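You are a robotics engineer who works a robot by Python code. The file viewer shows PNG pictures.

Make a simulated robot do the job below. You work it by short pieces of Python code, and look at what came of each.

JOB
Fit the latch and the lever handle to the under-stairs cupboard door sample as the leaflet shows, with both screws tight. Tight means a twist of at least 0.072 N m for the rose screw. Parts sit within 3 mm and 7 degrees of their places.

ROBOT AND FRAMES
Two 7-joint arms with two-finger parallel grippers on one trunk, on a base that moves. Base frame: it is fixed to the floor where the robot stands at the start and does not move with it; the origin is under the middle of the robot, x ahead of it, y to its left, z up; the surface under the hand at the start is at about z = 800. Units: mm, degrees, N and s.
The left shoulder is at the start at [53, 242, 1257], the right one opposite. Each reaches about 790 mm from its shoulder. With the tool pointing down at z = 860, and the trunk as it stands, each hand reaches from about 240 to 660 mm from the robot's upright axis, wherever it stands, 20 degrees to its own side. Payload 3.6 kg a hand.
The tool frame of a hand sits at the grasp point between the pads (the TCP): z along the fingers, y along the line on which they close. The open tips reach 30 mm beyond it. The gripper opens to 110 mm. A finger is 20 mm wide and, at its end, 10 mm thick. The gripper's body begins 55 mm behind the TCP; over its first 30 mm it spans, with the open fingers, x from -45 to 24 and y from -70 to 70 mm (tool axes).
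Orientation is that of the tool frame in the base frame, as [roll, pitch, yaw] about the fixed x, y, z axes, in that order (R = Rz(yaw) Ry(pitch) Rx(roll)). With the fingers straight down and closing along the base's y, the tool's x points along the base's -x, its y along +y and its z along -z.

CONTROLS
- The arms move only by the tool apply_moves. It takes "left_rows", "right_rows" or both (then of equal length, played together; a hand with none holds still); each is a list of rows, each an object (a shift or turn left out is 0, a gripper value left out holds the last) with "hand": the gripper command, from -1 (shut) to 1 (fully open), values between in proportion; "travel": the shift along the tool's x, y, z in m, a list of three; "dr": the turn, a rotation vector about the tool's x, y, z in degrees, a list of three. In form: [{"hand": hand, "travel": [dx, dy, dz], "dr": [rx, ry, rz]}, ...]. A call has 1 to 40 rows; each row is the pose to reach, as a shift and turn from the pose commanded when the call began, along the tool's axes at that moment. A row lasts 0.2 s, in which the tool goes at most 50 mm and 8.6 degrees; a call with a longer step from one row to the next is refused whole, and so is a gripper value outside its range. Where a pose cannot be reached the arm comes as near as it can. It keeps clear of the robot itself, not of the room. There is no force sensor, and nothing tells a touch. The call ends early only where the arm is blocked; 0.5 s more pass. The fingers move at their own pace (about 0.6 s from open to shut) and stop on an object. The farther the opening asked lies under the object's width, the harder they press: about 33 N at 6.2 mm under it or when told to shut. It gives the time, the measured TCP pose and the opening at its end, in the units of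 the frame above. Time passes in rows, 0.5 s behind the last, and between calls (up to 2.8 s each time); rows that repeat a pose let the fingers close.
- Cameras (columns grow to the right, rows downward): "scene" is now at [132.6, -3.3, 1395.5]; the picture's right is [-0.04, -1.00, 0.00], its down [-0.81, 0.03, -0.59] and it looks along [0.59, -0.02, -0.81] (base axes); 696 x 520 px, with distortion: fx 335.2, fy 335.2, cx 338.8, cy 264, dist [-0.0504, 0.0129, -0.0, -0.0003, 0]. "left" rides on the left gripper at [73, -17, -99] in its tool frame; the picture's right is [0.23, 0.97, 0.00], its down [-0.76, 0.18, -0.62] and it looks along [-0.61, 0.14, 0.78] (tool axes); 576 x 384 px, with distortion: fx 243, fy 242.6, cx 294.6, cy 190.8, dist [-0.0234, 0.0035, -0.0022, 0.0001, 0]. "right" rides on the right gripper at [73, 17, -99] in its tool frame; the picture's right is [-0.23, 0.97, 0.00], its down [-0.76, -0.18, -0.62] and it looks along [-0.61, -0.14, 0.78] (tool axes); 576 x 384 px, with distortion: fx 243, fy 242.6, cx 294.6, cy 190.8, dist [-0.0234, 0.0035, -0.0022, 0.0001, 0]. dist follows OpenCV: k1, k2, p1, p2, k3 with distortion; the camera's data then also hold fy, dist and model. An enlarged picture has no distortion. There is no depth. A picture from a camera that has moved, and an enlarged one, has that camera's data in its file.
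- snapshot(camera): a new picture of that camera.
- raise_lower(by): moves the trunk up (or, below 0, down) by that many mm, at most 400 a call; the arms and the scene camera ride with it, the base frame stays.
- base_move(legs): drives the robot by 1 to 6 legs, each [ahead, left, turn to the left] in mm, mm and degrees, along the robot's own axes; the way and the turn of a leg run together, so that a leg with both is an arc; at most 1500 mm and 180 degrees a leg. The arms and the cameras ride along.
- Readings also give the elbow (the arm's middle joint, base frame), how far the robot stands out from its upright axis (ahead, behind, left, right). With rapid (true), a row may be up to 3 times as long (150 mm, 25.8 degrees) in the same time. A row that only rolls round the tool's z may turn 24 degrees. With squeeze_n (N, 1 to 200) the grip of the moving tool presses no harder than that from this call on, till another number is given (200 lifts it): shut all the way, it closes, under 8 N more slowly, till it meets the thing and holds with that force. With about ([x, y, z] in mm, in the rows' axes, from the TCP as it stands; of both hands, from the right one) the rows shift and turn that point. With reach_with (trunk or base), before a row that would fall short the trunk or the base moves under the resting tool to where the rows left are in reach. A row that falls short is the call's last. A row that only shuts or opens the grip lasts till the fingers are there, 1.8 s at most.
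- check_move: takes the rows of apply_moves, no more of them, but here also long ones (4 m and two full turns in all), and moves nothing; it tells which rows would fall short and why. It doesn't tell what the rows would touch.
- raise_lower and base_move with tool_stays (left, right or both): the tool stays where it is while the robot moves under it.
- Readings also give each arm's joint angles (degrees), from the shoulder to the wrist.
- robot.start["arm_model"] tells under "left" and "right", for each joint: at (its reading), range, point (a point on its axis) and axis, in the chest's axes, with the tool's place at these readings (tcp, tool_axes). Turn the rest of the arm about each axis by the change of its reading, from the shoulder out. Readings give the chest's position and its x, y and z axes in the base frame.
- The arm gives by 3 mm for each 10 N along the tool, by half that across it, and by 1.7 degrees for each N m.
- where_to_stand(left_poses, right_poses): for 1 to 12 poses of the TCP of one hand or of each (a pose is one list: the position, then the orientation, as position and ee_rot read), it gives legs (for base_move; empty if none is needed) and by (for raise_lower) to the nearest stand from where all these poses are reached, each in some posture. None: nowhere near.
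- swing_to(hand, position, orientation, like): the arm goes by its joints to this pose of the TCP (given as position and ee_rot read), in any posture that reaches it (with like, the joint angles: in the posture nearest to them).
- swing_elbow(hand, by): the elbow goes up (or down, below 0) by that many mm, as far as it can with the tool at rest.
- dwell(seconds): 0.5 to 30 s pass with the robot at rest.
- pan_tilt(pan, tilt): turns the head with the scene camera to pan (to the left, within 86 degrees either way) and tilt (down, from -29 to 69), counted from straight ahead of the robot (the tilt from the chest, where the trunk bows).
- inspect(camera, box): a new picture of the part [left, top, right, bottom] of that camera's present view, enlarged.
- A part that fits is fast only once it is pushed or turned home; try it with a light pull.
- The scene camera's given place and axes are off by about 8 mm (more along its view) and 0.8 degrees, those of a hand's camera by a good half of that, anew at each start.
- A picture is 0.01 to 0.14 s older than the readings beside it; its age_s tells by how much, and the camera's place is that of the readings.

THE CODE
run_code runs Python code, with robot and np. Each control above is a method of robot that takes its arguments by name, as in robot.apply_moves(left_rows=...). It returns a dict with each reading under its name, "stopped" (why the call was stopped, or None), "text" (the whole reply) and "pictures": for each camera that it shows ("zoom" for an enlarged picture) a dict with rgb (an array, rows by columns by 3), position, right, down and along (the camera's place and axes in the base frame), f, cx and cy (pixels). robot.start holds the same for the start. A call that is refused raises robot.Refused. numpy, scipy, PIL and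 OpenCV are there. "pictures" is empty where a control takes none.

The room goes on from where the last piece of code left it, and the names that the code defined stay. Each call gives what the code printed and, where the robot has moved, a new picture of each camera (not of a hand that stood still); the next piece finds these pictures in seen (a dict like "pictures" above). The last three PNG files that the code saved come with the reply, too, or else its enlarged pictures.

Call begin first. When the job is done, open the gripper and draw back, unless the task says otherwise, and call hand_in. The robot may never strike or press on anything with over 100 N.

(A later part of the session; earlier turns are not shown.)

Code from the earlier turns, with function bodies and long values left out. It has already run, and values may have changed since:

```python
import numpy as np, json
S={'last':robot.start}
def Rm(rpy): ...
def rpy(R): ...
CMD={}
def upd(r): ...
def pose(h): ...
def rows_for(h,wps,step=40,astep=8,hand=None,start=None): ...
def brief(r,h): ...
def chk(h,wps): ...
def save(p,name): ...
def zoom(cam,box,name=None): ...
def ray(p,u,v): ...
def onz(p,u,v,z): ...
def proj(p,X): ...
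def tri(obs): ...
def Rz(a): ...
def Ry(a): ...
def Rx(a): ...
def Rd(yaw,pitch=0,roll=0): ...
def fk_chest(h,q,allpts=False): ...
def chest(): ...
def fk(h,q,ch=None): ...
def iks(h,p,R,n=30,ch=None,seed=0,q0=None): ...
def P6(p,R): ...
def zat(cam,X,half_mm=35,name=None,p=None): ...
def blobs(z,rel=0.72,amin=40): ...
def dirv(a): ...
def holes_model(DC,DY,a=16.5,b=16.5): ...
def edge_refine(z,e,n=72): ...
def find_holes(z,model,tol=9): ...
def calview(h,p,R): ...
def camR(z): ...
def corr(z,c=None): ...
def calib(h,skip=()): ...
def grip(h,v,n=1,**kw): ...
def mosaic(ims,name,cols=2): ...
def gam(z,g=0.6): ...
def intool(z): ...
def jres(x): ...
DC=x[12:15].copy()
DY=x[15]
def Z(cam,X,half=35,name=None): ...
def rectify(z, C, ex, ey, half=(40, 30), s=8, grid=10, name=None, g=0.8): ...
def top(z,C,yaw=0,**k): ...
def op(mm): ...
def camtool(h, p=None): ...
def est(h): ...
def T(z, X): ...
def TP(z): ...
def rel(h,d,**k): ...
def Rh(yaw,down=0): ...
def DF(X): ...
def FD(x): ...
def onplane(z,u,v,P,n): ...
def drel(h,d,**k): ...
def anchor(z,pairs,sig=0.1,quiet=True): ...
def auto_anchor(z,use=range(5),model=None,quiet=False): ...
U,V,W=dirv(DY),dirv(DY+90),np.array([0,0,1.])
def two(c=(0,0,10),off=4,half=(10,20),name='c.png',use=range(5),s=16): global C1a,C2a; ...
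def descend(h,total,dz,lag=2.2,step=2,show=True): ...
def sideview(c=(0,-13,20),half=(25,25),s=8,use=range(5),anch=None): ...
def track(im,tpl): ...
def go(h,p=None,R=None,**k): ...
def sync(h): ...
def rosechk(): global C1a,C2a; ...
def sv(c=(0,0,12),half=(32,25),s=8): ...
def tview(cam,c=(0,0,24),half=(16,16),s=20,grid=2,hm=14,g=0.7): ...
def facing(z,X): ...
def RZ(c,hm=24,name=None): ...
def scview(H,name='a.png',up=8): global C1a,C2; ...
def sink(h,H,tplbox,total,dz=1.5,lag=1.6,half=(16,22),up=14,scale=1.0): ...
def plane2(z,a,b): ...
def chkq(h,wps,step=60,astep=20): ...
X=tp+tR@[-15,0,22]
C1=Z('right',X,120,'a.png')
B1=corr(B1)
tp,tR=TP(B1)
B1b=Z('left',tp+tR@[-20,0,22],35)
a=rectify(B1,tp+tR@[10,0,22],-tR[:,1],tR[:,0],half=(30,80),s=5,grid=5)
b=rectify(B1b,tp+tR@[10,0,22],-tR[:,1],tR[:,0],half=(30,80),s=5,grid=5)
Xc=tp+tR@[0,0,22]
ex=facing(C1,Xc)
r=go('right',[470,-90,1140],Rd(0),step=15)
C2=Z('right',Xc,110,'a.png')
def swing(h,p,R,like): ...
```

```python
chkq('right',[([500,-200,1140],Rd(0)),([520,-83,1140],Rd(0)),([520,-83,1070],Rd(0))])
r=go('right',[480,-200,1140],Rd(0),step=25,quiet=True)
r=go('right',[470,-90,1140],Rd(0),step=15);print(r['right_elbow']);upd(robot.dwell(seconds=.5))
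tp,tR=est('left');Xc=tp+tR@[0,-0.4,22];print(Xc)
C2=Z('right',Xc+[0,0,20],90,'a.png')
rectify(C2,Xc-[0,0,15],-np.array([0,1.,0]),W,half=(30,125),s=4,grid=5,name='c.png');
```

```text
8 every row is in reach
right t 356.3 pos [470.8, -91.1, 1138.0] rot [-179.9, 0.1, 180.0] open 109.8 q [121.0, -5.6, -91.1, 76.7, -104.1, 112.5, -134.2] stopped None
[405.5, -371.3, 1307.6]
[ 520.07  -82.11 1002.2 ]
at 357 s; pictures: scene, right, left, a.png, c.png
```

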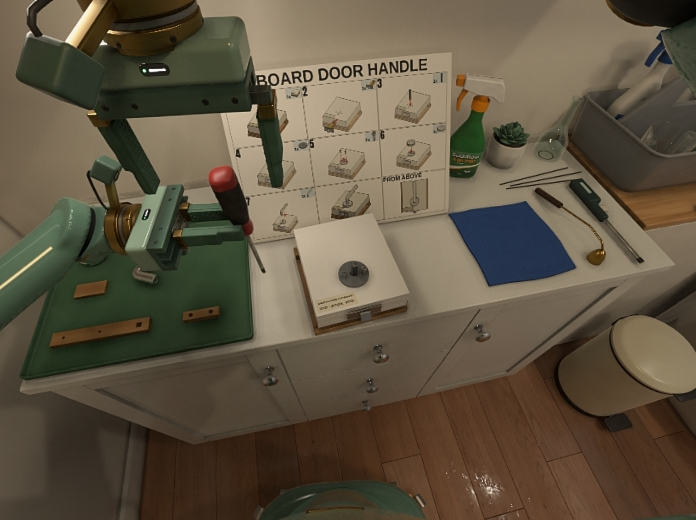

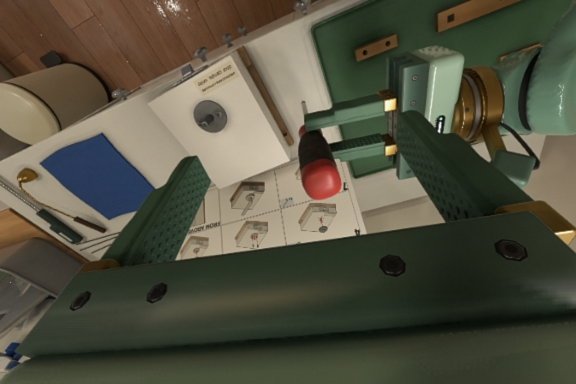

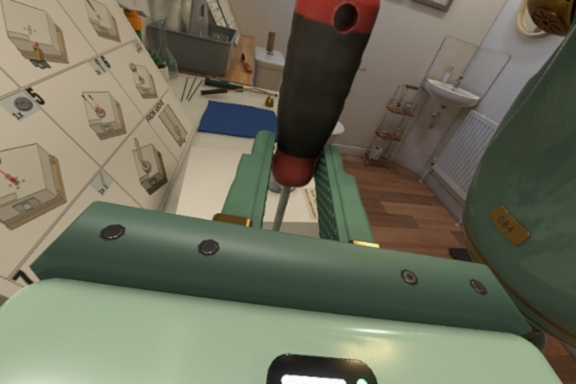

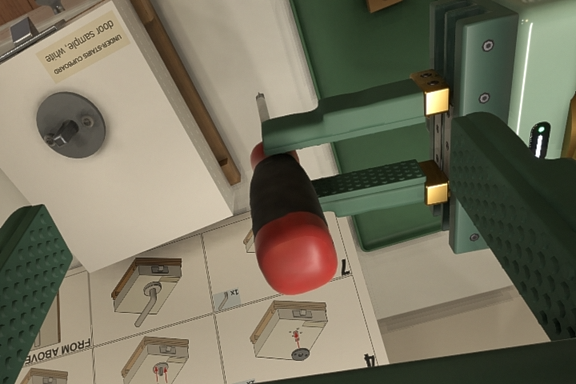

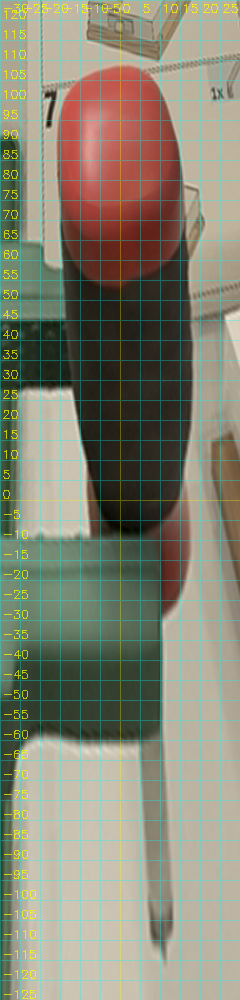

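```python
go('left',None,Rh(-90,3),astep=1.5)
go('right',[520.3,-85.5,1140],Rd(0),step=10,hand=op(52),quiet=True)
go('right',[520.3,-85.5,1073],Rd(0),step=7);upd(robot.dwell(seconds=.5))
def rside(name='c.png'):
    tp,tR=pose('right');z=Z('right',tp+tR@[0,0,55],60);tp,tR=TP(z);print('right tool',tp,rpy(tR))
    a=rectify(z,tp+tR@[0,0,85],-tR[:,1],-tR[:,2],half=(35,115),s=4,grid=5)
    zl=zoom('left',[150,0,480,220]);zl['cam']='left';zl=corr(zl);print('left tool',TP(zl)[0])
    b=rectify(zl,tp+tR@[0,0,85],-tR[:,0],-tR[:,2],half=(35,115),s=4,grid=5)
    mosaic([a,b],name);return z,zl
z,zl=rside();save(z,'a.png');save(zl,'b.png')
```

```text
left t 358.1 pos [520.8, -61.0, 1001.4] rot [-175.5, -87.2, -94.3] open 26.4 q [42.7, 47.7, -44.2, 97.0, 159.2, -66.0, 112.8] stopped None
right t 362.1 pos [519.9, -84.7, 1073.9] rot [-179.8, 0.0, -180.0] open 52.0 q [114.0, -8.7, -97.0, 67.1, -105.8, 106.2, -139.2] stopped None
right tool [ 519.96  -85.29 1073.18] [-179.93   -0.02  179.93]
left tool [ 519.96  -60.66 1000.69]
at 363 s; pictures: scene, right, left, c.png, a.png, b.png
```

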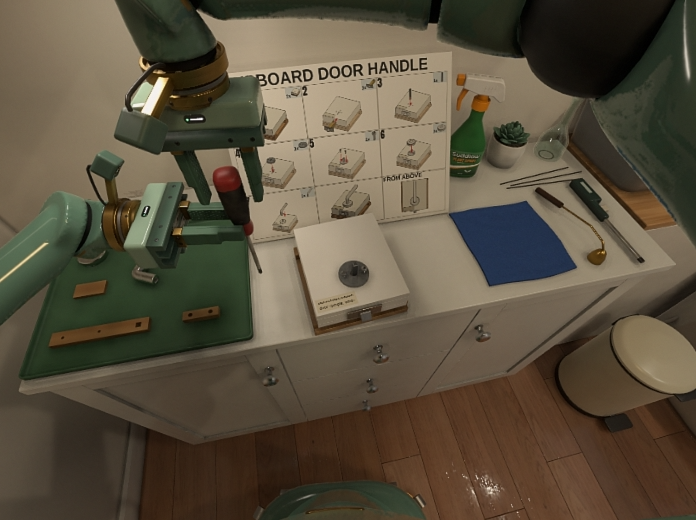

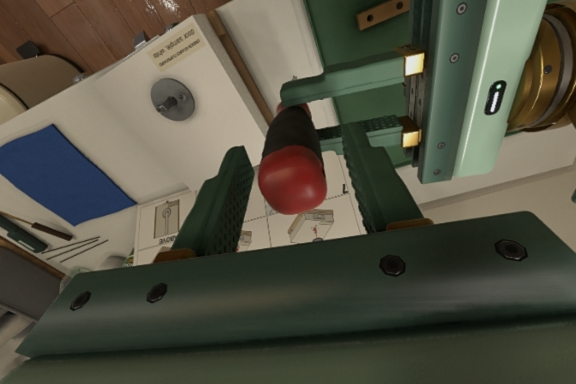

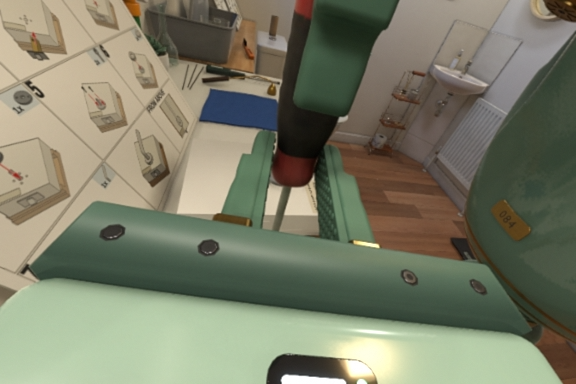

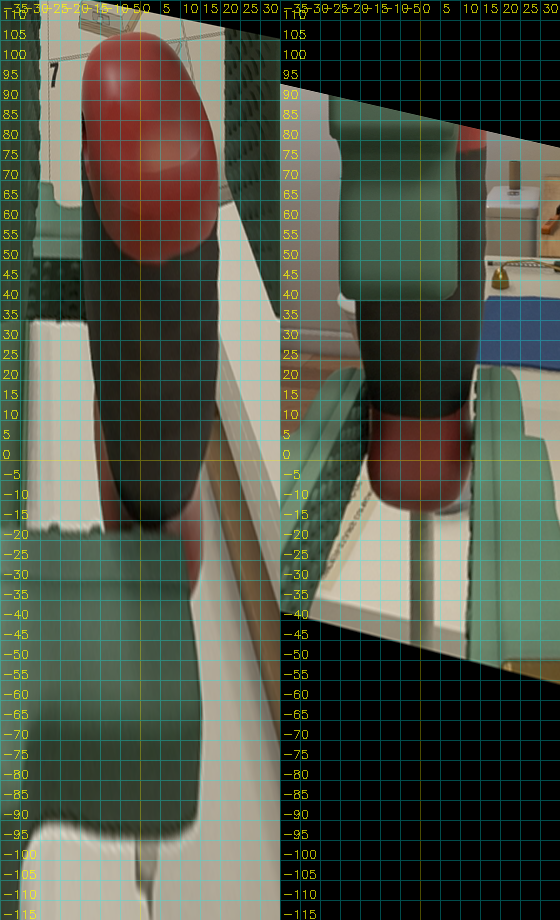

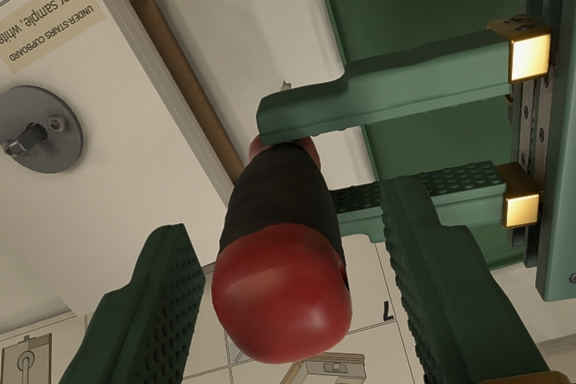

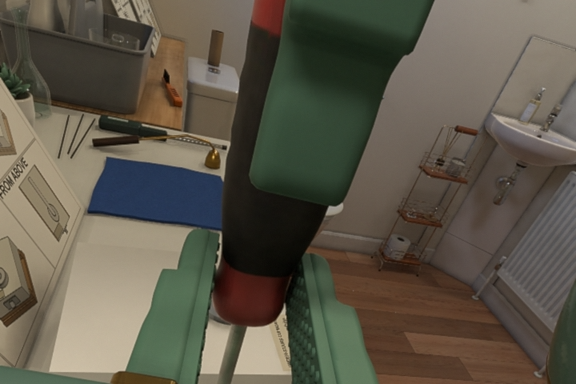

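```python
rel('right',[-0.3,-2.3,-1],step=1,quiet=True)
grip('right',-1,squeeze_n=200);upd(robot.dwell(seconds=.5))
print(pose('right')[0],pose('left')[0])
grip('left',op(60));
rel('left',[0,60,0],step=10,quiet=True);grip('left',1);upd(robot.dwell(seconds=.5))
z,zl=rside();save(z,'a.png');save(zl,'b.png')
```

```text
right opening 28.4 None
[ 519.7  -86.8 1073.1] [ 518.9  -60.8 1000.9]
left opening 60.4 None
left opening 110.1 None
right tool [ 518.97  -87.9  1073.3 ] [-179.97   -0.07  179.95]
left tool [ 518.67    1.09 1002.92]
at 368 s; pictures: scene, right, left, c.png, a.png, b.png
```

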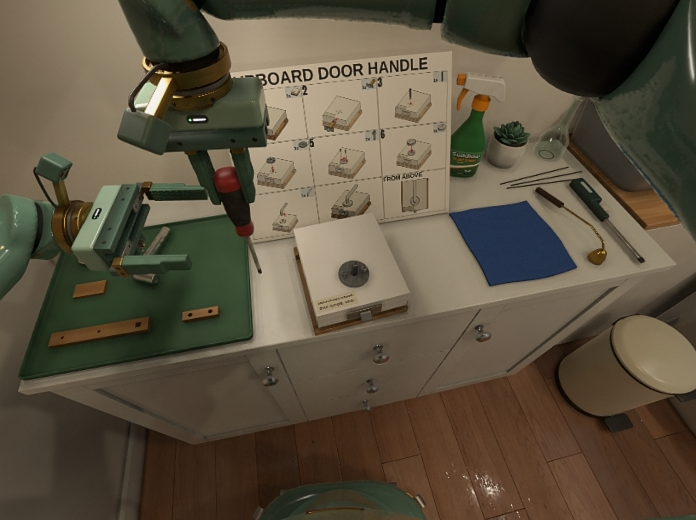

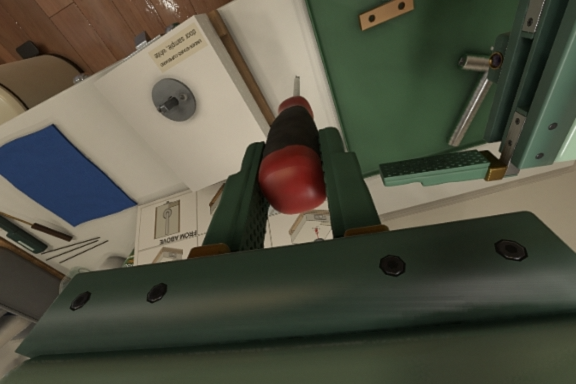

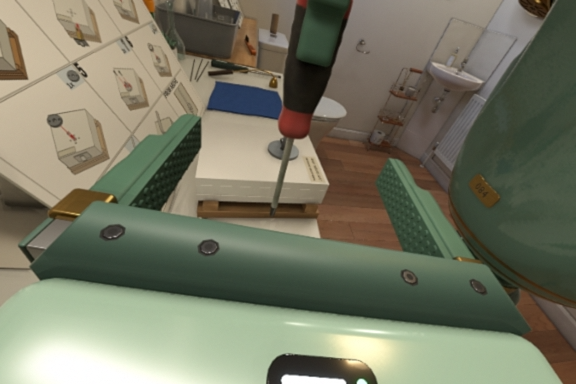

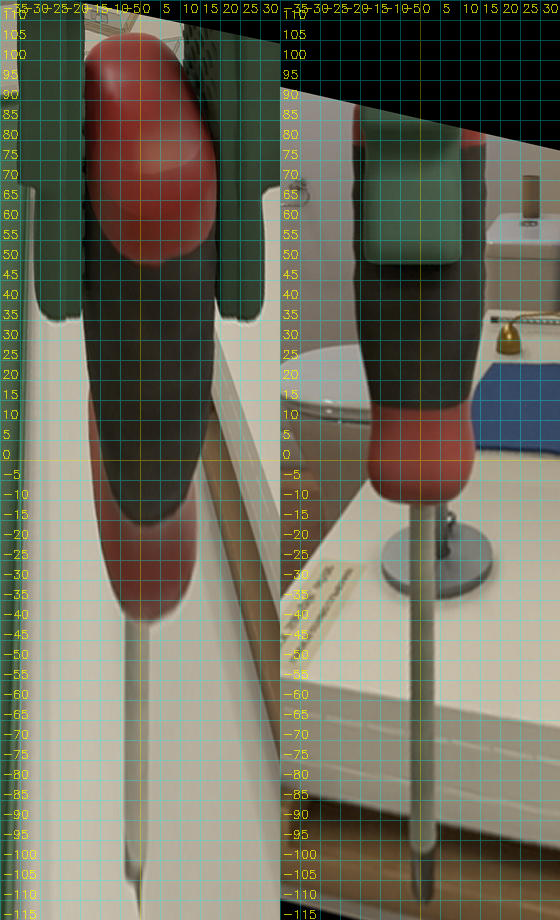

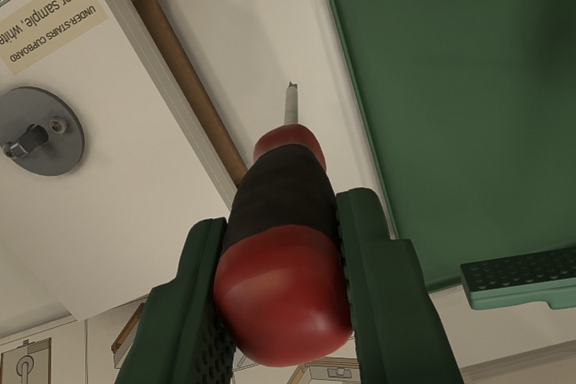

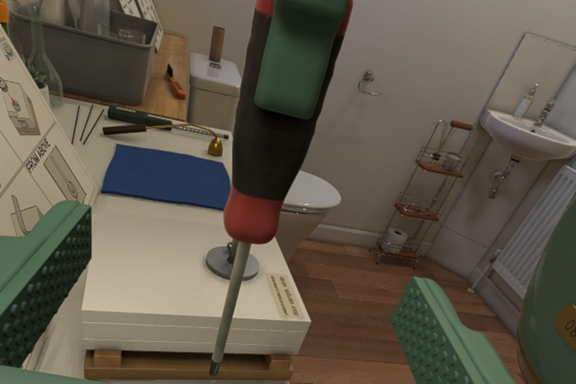

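```python
TT=np.array([-0.7,0.8,196.])
go('right',[519,-88,1130],Rd(0),step=12,quiet=True)
r=go('right',FD([0,17,255]),Rd(DY),step=20);print(r['right_elbow'])
for c,phi,dn in(([-100,75,25],-70,0),([-100,75,25],-85,5),([-90,90,30],-80,10),([-80,60,30],-80,10)):
    print(c,phi,FD(c));chkq('left',[([470,-50,960],Rh(phi,dn)),(FD(c),Rh(phi,dn))])
```

```text
right t 371.7 pos [510.5, -218.2, 1125.3] rot [-180.0, 0.1, -167.6] open 28.4 q [121.8, 15.9, -95.9, 91.5, -103.2, 109.8, -153.4] stopped None
[408.0, -488.5, 1305.1]
[-100, 75, 25] -70 [ 401.08 -183.68  895.03]
5 every row is in reach
[-100, 75, 25] -85 [ 401.08 -183.68  895.03]
5 every row is in reach
[-90, 90, 30] -80 [ 407.63 -166.89  900.03]
5 every row is in reach
[-80, 60, 30] -80 [ 423.83 -194.05  900.03]
5 every row is in reach
at 372 s; pictures: scene, right
```

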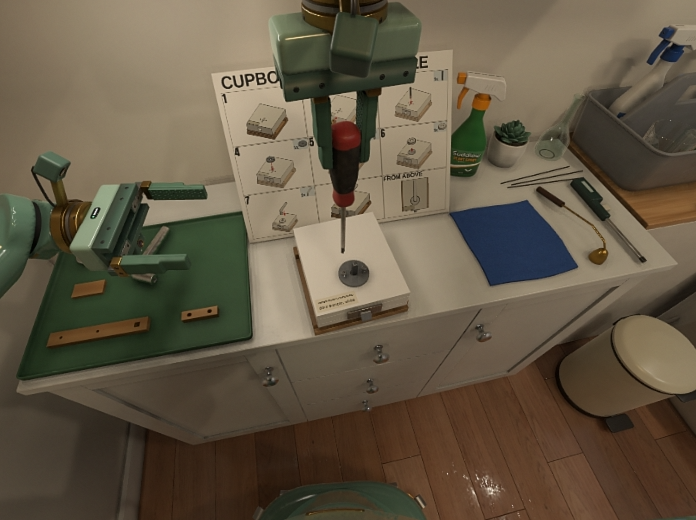

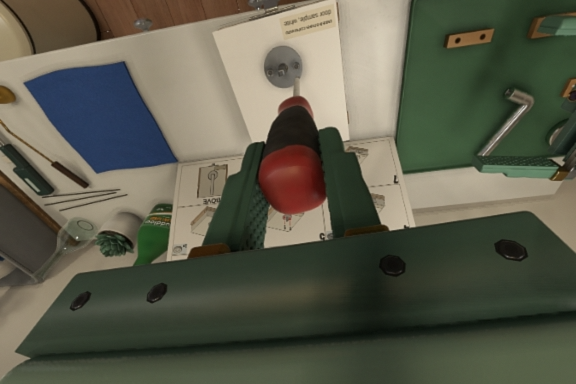

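```python
r=go('left',[470,-50,960],Rh(-78,5),step=15,hand=op(10));print(r['left_elbow'])
r=go('left',FD([-92,55,32]),Rh(-75,5),step=15);print(r['left_elbow'])
go('right',FD([0,17,222]),step=8);upd(robot.dwell(seconds=.5))
L1=Z('left',FD([0,0,18]),26,'a.png');R1=Z('right',FD([0,5,13]),26,'b.png');Sc=Z('scene',FD([0,0,20]),26,'c.png')
```

```text
left t 373.4 pos [468.0, -49.5, 963.8] rot [179.8, -85.2, -77.8] open 10.2 q [15.3, 47.5, -23.9, 113.2, 138.4, -53.6, 116.3] stopped None
[176.5, 272.8, 971.6]
left t 376.3 pos [413.9, -201.2, 904.4] rot [-180.0, -85.2, -74.9] open 10.2 q [12.8, 30.0, -42.8, 116.1, 99.0, -33.2, 123.6] stopped None
[163.4, 189.7, 910.8]
right t 377.7 pos [511.1, -219.7, 1091.8] rot [-180.0, 0.1, -167.7] open 28.4 q [116.0, 16.5, -95.1, 93.8, -107.8, 108.2, -150.6] stopped None
at 378 s; pictures: scene, right, left, a.png, b.png, c.png
```

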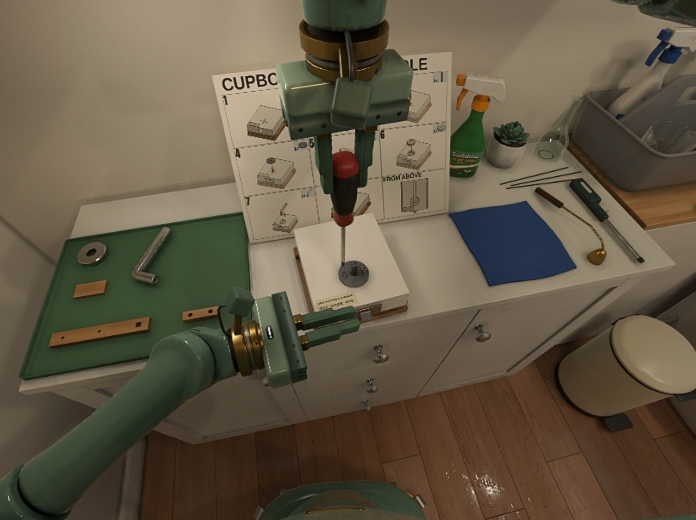

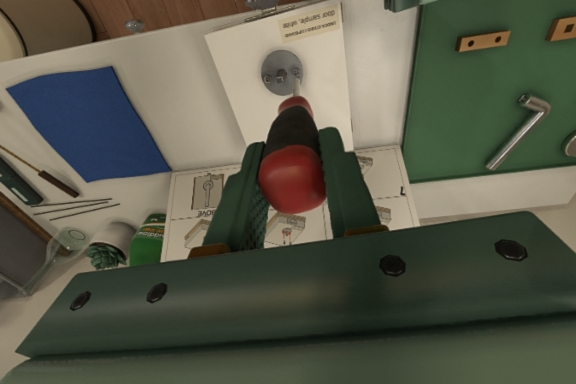

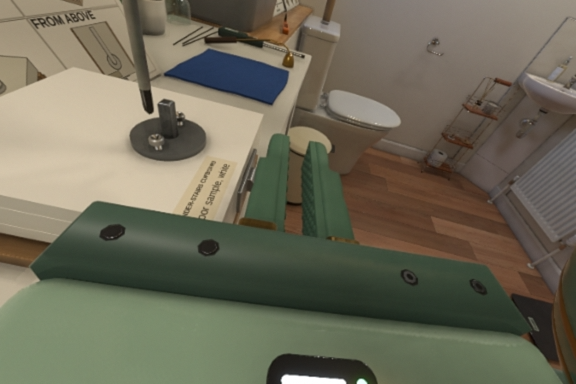

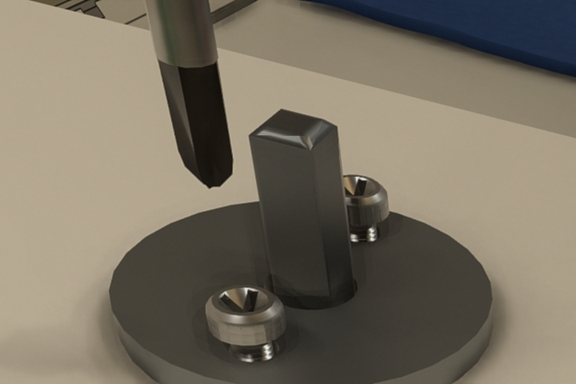

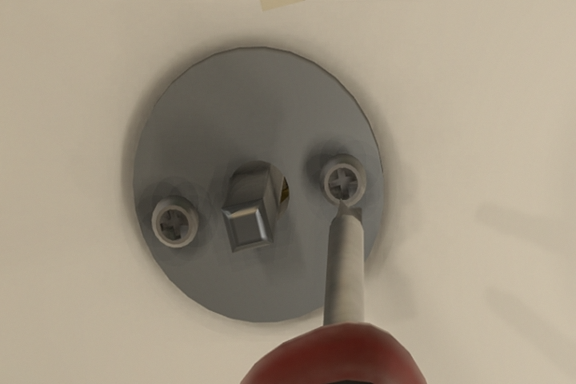

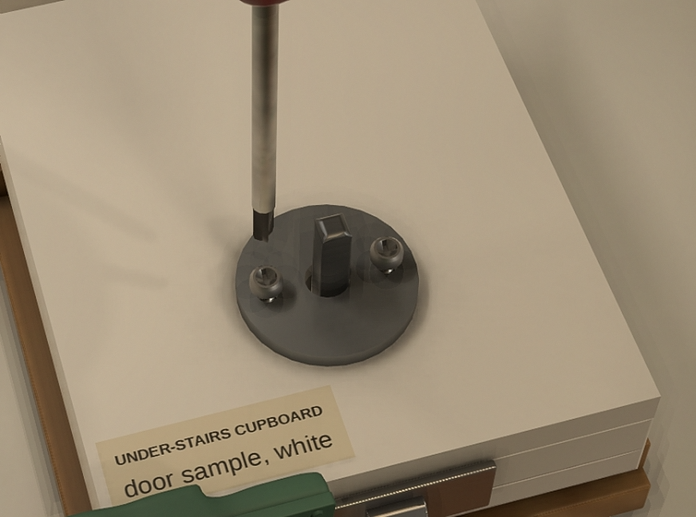

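```python
SL,SR=FD([0,17,13]),FD([0,-17,13])
La=anchor(L1,[((243.5,300.5),SL),((360,185),SR),((294,127),FD([-0.3,-0.5,30]))],quiet=False);ANL=La['position']-L1['position']
Ra=anchor(R1,[((343,182),SL),((174,222),SR)],quiet=False)
Sa=anchor(Sc,[((264,278),SL),((386,249),SR)],quiet=False,sig=0.02);ANS=Sa['position']-Sc['position']
print(DF(La['position']),Rz(-DY)@facing(La,SL))
X,e=tri([(La,213,186),(Sa,262,238)]);print(DF(X),e)
def LZ(c,hm=14):
    z=dict(Z('left',FD(c),hm));z['position']=z['position']+ANL;return z
def lv(c,half=(7,12),s=20,grid=2,g=0.55):
    z=LZ(c);return rectify(z,FD(c),facing(z,FD(c)),W,half=half,s=s,grid=grid,g=g)
ims=[]
for a in(0,-15,-30,-45,-60,-90,-180,-270):
    go('right',None,Rd(DY+a),astep=8,quiet=True);upd(robot.dwell(seconds=.5));ims.append(lv([0,17,30]))
    print(a,S['last']['right_joint angles'],DF(pose('right')[0]))
mosaic(ims,'a.png',4)
```

```text
anchor shift [ 1.69 -0.5   1.32] rms 0.28023349278335397
anchor shift [-0.79  0.67  0.23] rms 0.11770527135687464
anchor shift [ 2.91 -6.75 -9.6 ] rms 0.23842041752499626
[-79.16 147.67 113.2 ] [-0.86 -0.52  0.  ]
[ 1.15 17.4  29.25] [0.04, 0.04]
0 [116.1, 16.5, -95.1, 93.8, -107.8, 108.2, -150.7] [ -0.34  16.28 222.07]
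-15 [115.4, 16.4, -94.3, 93.6, -108.8, 109.2, -136.0] [  0.07  16.29 221.77]
-30 [114.6, 16.4, -93.5, 93.6, -109.9, 110.1, -121.2] [  0.11  18.33 220.47]
-45 [114.0, 16.5, -92.6, 93.8, -111.2, 111.0, -106.4] [  0.42  17.44 220.97]
-60 [113.0, 16.6, -91.5, 93.8, -112.3, 112.0, -91.8] [  0.03  17.52 220.17]
-90 [111.5, 16.6, -89.4, 93.6, -114.8, 114.6, -62.7] [  0.42  16.93 223.67]
-180 [104.3, 15.9, -80.8, 93.5, -127.5, 125.3, 22.1] [  0.79  18.18 221.67]
-270 [99.7, 15.2, -74.8, 93.7, -136.8, 133.5, 107.4] [ -0.81  16.48 222.47]
at 392 s; pictures: scene, right, a.png
```

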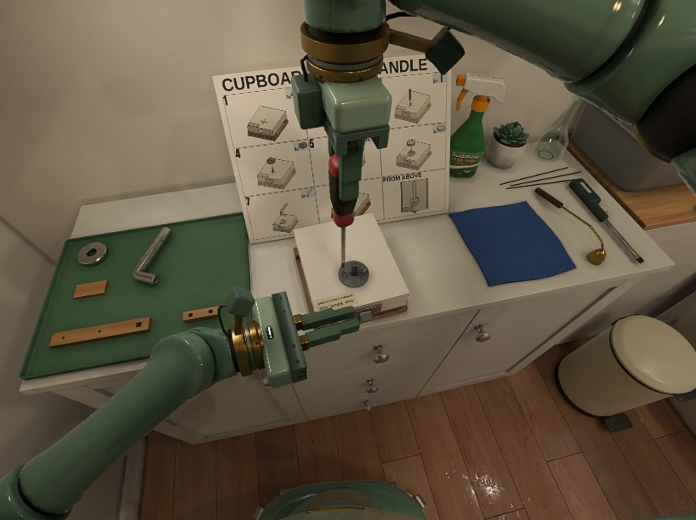

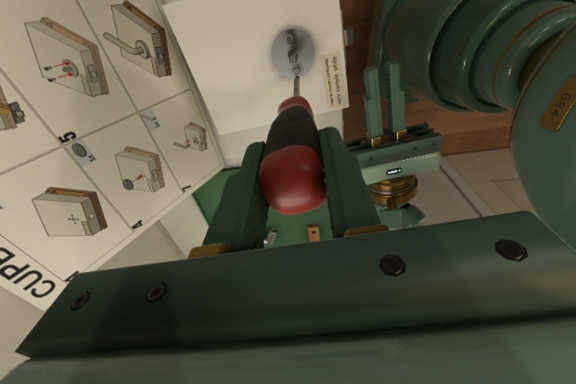

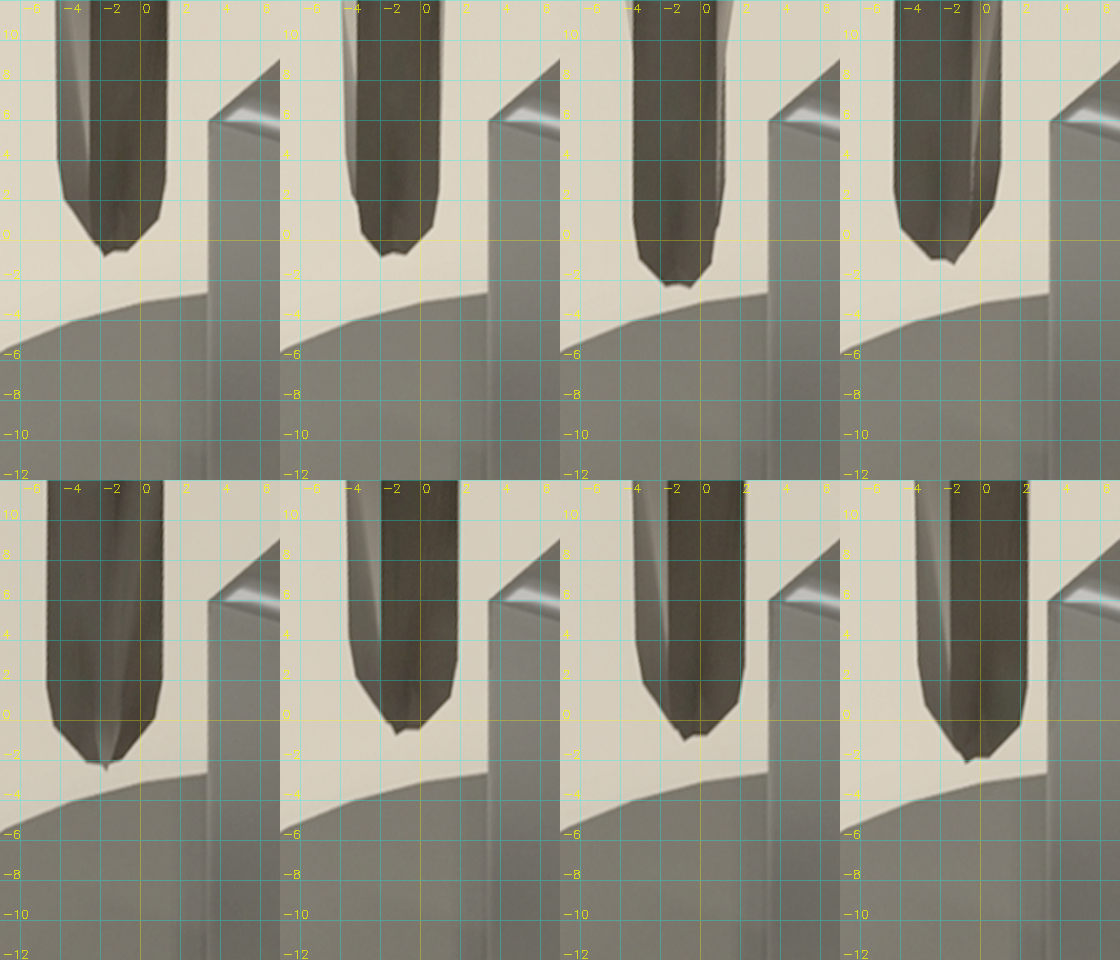

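```python
def roll_to(a,p=None,astep=20,h='right',**k):
    # roll about the vertical by way of small rows, keeping the winding
    global AROLL
    p0,R0=CMD[h];p=p0 if p is None else np.array(p,float)
    n=max(1,int(np.ceil(abs(a-AROLL)/astep)));rows=[]
    for i in range(1,n+1):
        rows.append({'travel':list(map(float,R0.T@((p-p0)*i/n)/1000)),'dr':[0,0,float(-(a-AROLL)*i/n)]})
    r=upd(robot.apply_moves(**{h+'_rows':rows},**k))
    if r['stopped'] or 'out of reach' in r['text']: print(r['text'])
    CMD[h]=(p,Rd(DY+a));AROLL=a;return r
AROLL=-270
r=roll_to(-9);brief(r,'right')
drel('right',[-1,0,-12],step=3);upd(robot.dwell(seconds=.5))
def SZm(c):
    z=dict(Z('scene',FD(c),20));z['position']=z['position']+ANS;return z
def views3(Sx,name='a.png',up=1):
    c=DF(Sx)+[0,0,up];a=lv(c,half=(9,10),s=22)
    z=SZm(c);b=rectify(z,FD(c),facing(z,FD(c)),W,half=(9,10),s=22,grid=2,g=0.55)
    zr=Z('right',Sx,14);d=top(zr,Sx,DY,half=(9,10),s=22,grid=2,g=0.55)
    mosaic([a,b,d],name,3);return facing(z,FD(c))
print(Rz(-DY)@views3(SL))
mosaic([top(Ra,SL,DY,half=(6,6),s=36,grid=2,g=0.55),top(Ra,SR,DY,half=(6,6),s=36,grid=2,g=0.55)],'b.png')
```

```text
right t 395.4 pos [511.9, -219.6, 1092.2] rot [180.0, -0.2, -176.7] open 28.4 q [118.8, 16.0, -99.2, 93.4, -102.6, 103.7, -140.8] stopped None
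right t 396.7 pos [509.8, -219.9, 1080.9] rot [-180.0, 0.1, -176.6] open 28.4 q [117.7, 16.4, -99.6, 94.7, -103.5, 102.3, -139.3] stopped None
[-0.28 -0.96  0.  ]
at 397 s; pictures: scene, right, a.png, b.png
```

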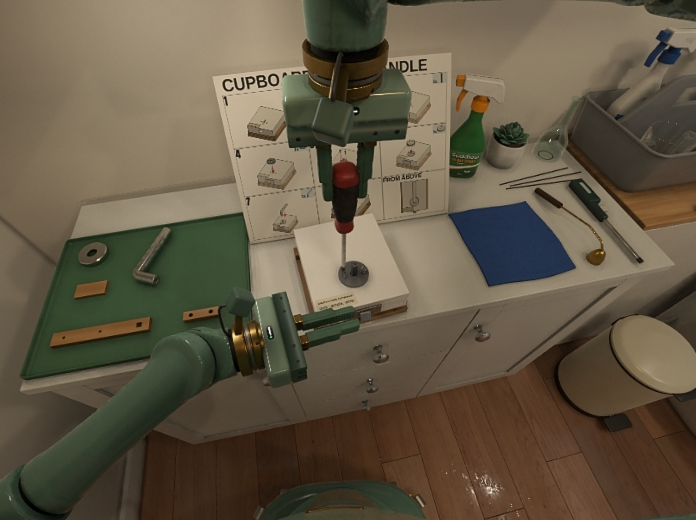

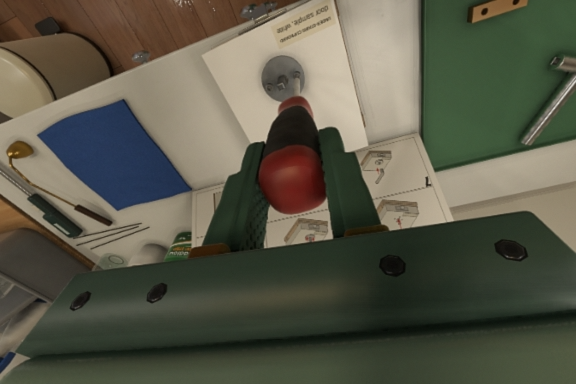

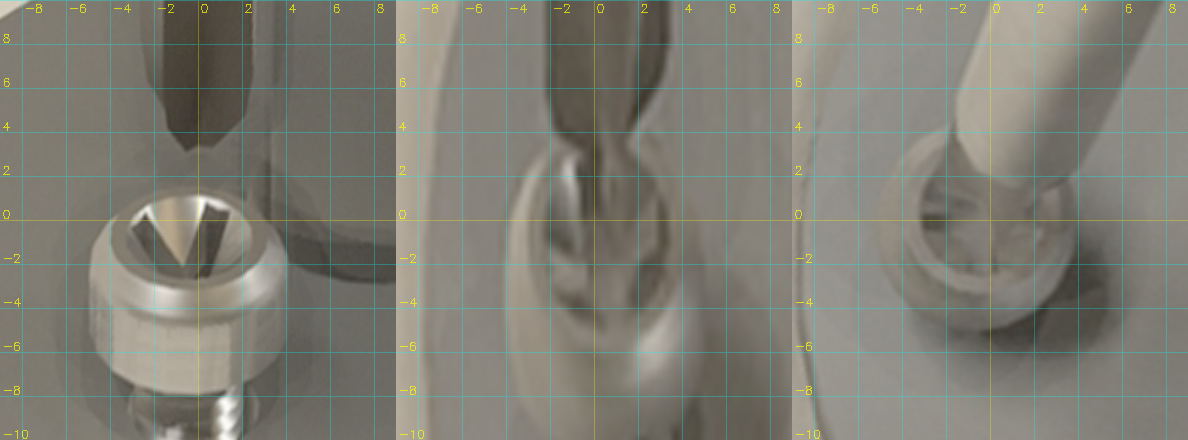

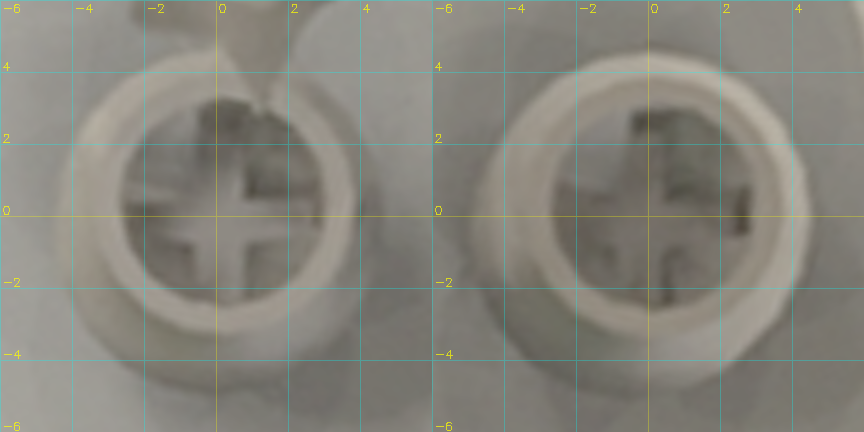

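```python
drel('right',[0.4,0.2,-2],step=1,quiet=True)
ims=[lv([0,17,17],half=(7,14),s=18)]
for i in range(4):
    rel('right',[0,0,-1.7],step=1,quiet=True);ims.append(lv([0,17,17],half=(7,14),s=18));print(DF(CMD['right'][0]),DF(pose('right')[0]))
mosaic(ims,'a.png',5);views3(SL,'b.png');
```

```text
[ -0.6  17.2 206.3] [ -1.08  17.56 205.37]
[ -0.6  17.2 204.6] [ -0.21  15.94 204.37]
[ -0.6  17.2 202.9] [ -0.52  17.34 204.17]
[ -0.6  17.2 201.2] [  0.2   17.8  203.17]
at 401 s; pictures: scene, right, a.png, b.png
```

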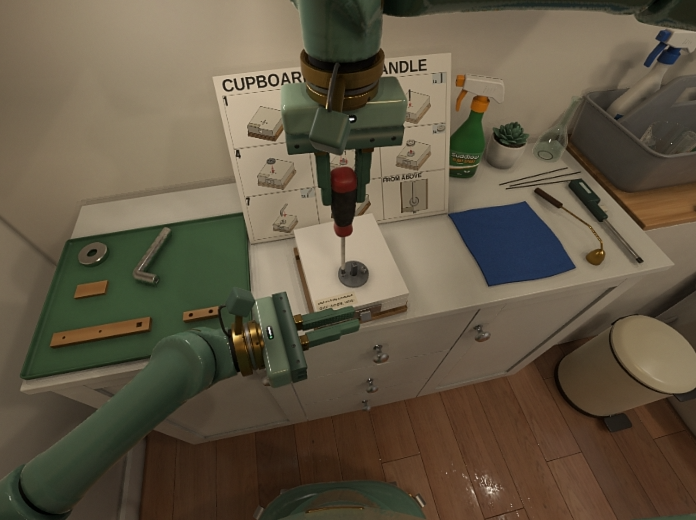

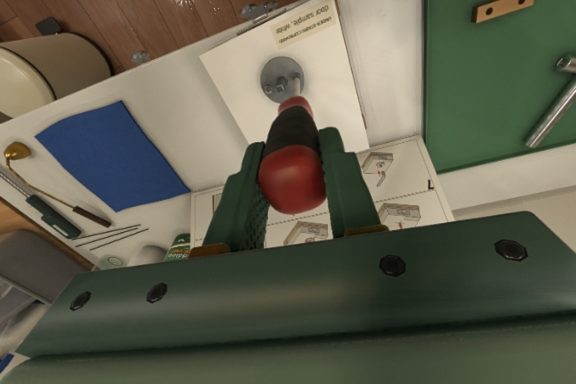

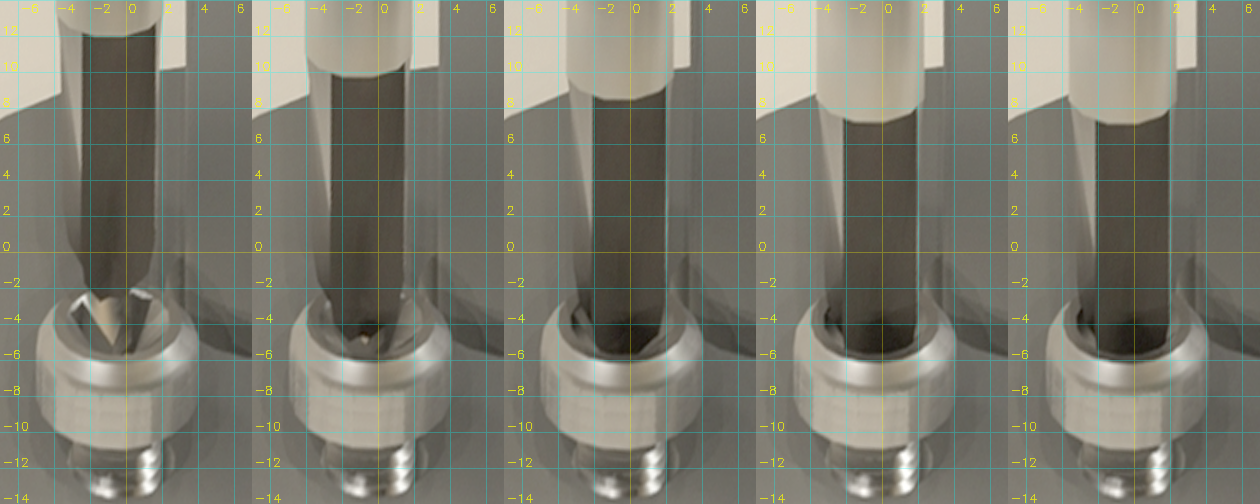

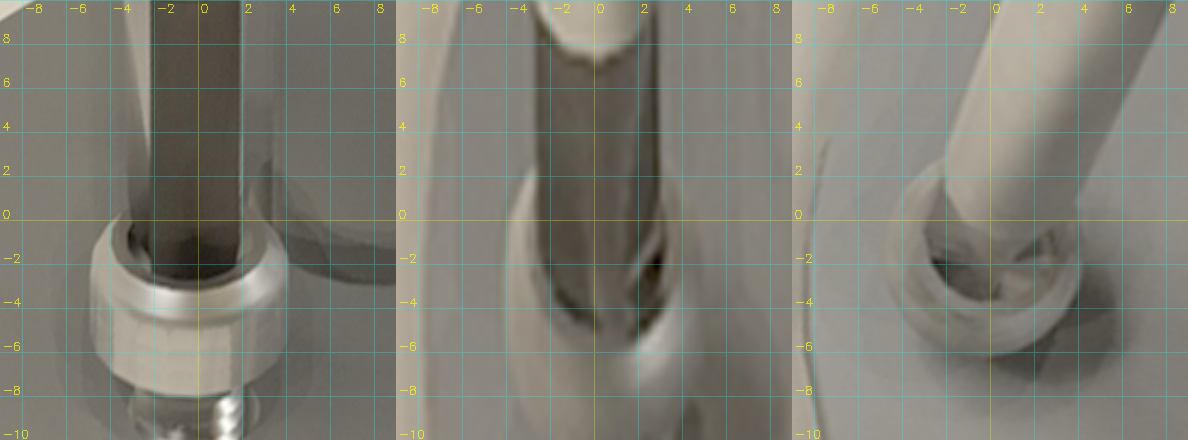

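```python
def sview(Sx): 
    c=DF(Sx);c[2]=15;return lv(c,half=(7,14),s=18)
rel('right',[0,0,-1],step=1,quiet=True)
ims=[sview(SL)]
for a in(-39,-99,-189,-279):
    r=roll_to(a,CMD['right'][0]-[0,0,0.8*(AROLL-a)/360],astep=15);ims.append(sview(SL));print(a,DF(CMD['right'][0]),DF(pose('right')[0]),r['right_ee_rot'],r['right_joint angles'][6],r['right_opening'])
mosaic(ims,'a.png',5)
```

```text
-39 [ -0.6   17.2  200.13] [ -0.11  18.27 203.47] [-179.6, -0.2, 153.3] -109.8 28.4
-99 [ -0.6  17.2 200. ] [  0.07  18.13 203.37] [-179.8, 0.1, 93.6] -51.3 28.4
-189 [ -0.6  17.2 199.8] [ -0.57  16.63 203.97] [180.0, -0.2, 3.5] 35.5 28.4
-279 [ -0.6  17.2 199.6] [ -0.98  16.62 203.77] [-179.7, -0.2, -86.5] 118.2 28.4
at 406 s; pictures: scene, right, a.png
```

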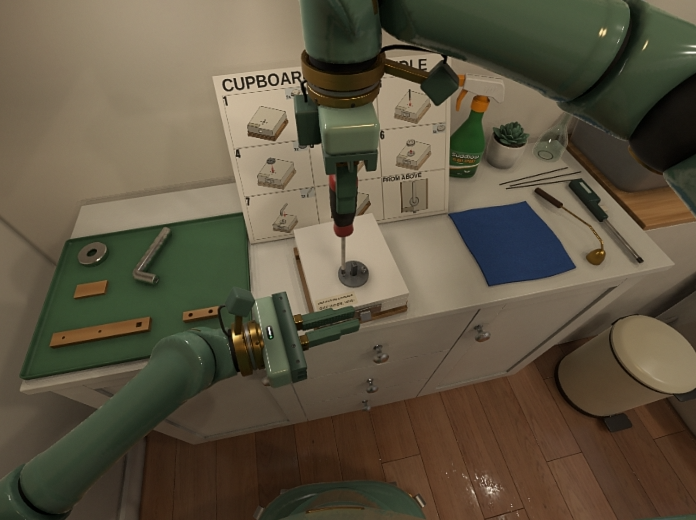

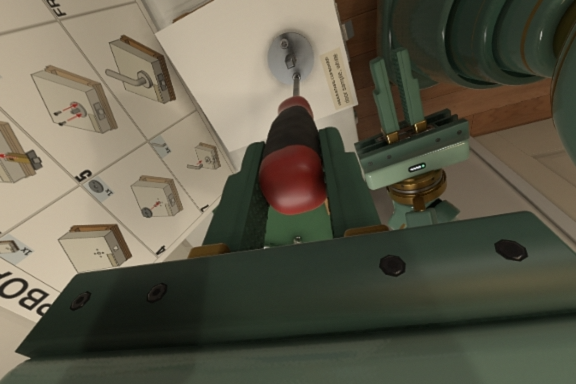

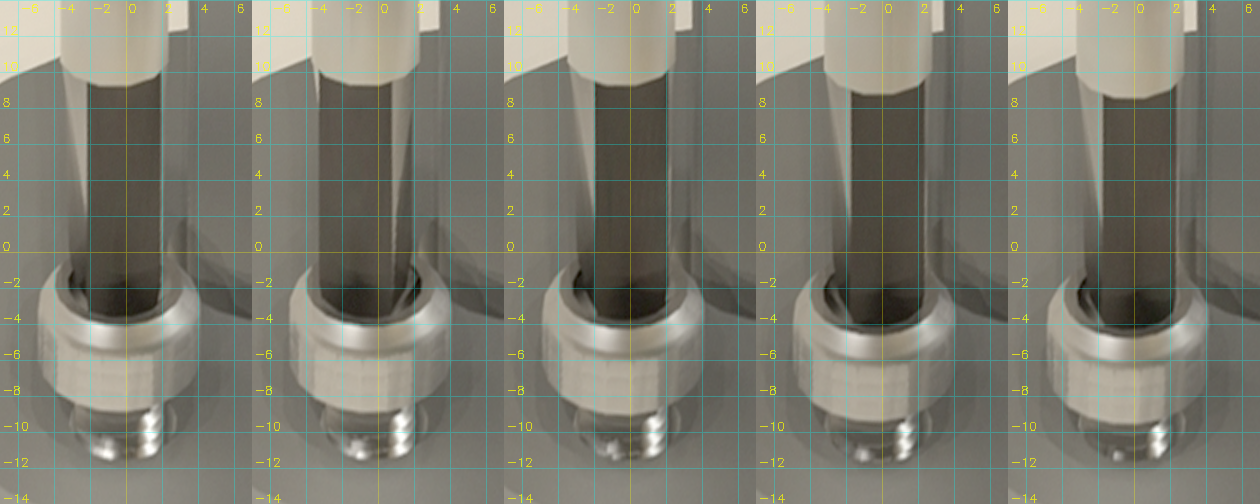

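```python
def sraw(Sx):
    c=DF(Sx);c[2]=15;return lv(c,half=(7,17),s=18,grid=0)
def meas(im,ref):
    (lh,mh),(lb,mb)=track(im,ref['h']),track(im[:330],ref['b'])
    return -(lh-ref['lh'])[1]/18,-(lb-ref['lb'])[1]/18,(lb-ref['lb'])[0]/18-(lh-ref['lh'])[0]/18,round(mh,2),round(mb,2)
im=sraw(SL);REF={'h':im[388:480,40:205].copy(),'b':im[120:180,80:165].copy()};REF['lh']=track(im,REF['h'])[0];REF['lb']=track(im[:330],REF['b'])[0]
ZS=199.6   # commanded height with preload at head level 0
XY=CMD['right'][0].copy()
def cycle(Sx,ref,XY,ZS,a0=-7,turn=270,log=None):
    h0=meas(sraw(Sx),ref)[0]
    p=XY.copy();p[2]=DC[2]+ZS+h0
    go('right',p+[0,0,10],step=3,quiet=True)
    roll_to(a0,astep=22)
    go('right',p+[0,0,5],step=2.5,quiet=True)
    go('right',p+[0,0,0.5],step=1,quiet=True)
    im=sraw(Sx);m=meas(im,ref);print(' seat: head %.2f bit %.2f side %.2f'%m[:3],m[3:])
    if log is not None: log.append(sview(Sx))
    if m[1]-m[0]>0.5: print('not seated');return False
    if turn:
        r=roll_to(a0-turn-2,p+[0,0,0.5-0.8*turn/360],astep=15)
        m=meas(sraw(Sx),ref);print(' turned: head %.2f bit %.2f side %.2f'%m[:3],m[3:],r['right_opening'])
        if log is not None: log.append(sview(Sx))
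    return True
log=[]
for k in range(2):
    if not cycle(SL,REF,XY,ZS,log=log): break
mosaic(log,'a.png',4)
```

```text
seat: head 0.00 bit 0.00 side -0.06 (0.99, 1.0)
 turned: head -0.61 bit -0.56 side -0.11 (0.99, 1.0) 28.4
 seat: head -0.67 bit -0.61 side -0.17 (0.99, 1.0)
 turned: head -1.11 bit -1.06 side -0.11 (0.98, 1.0) 28.4
at 427 s; pictures: scene, a.png
```

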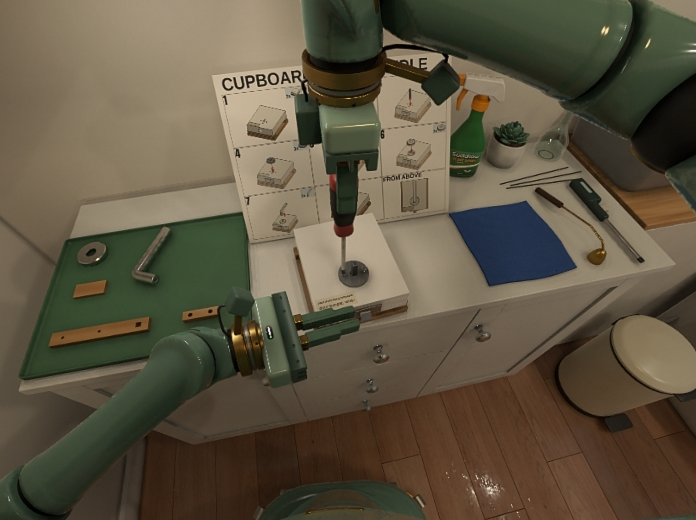

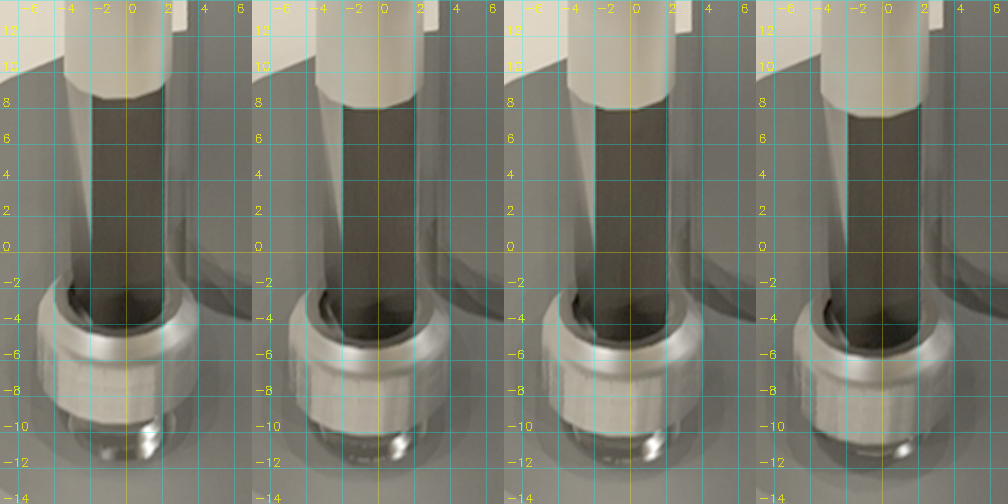

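```python
log=[]
for k in range(2):
    if not cycle(SL,REF,XY,ZS,log=log): break
mosaic(log,'a.png',4);save(LZ([0,10,10],14),'b.png')
```

```text
seat: head -1.22 bit -1.22 side -0.17 (0.98, 0.99)
 turned: head -1.72 bit -1.67 side -0.17 (0.94, 1.0) 28.4
 seat: head -1.78 bit -1.78 side -0.17 (0.95, 0.99)
 turned: head -2.28 bit -2.28 side -0.17 (0.86, 1.0) 28.4
at 447 s; pictures: scene, a.png, b.png
```

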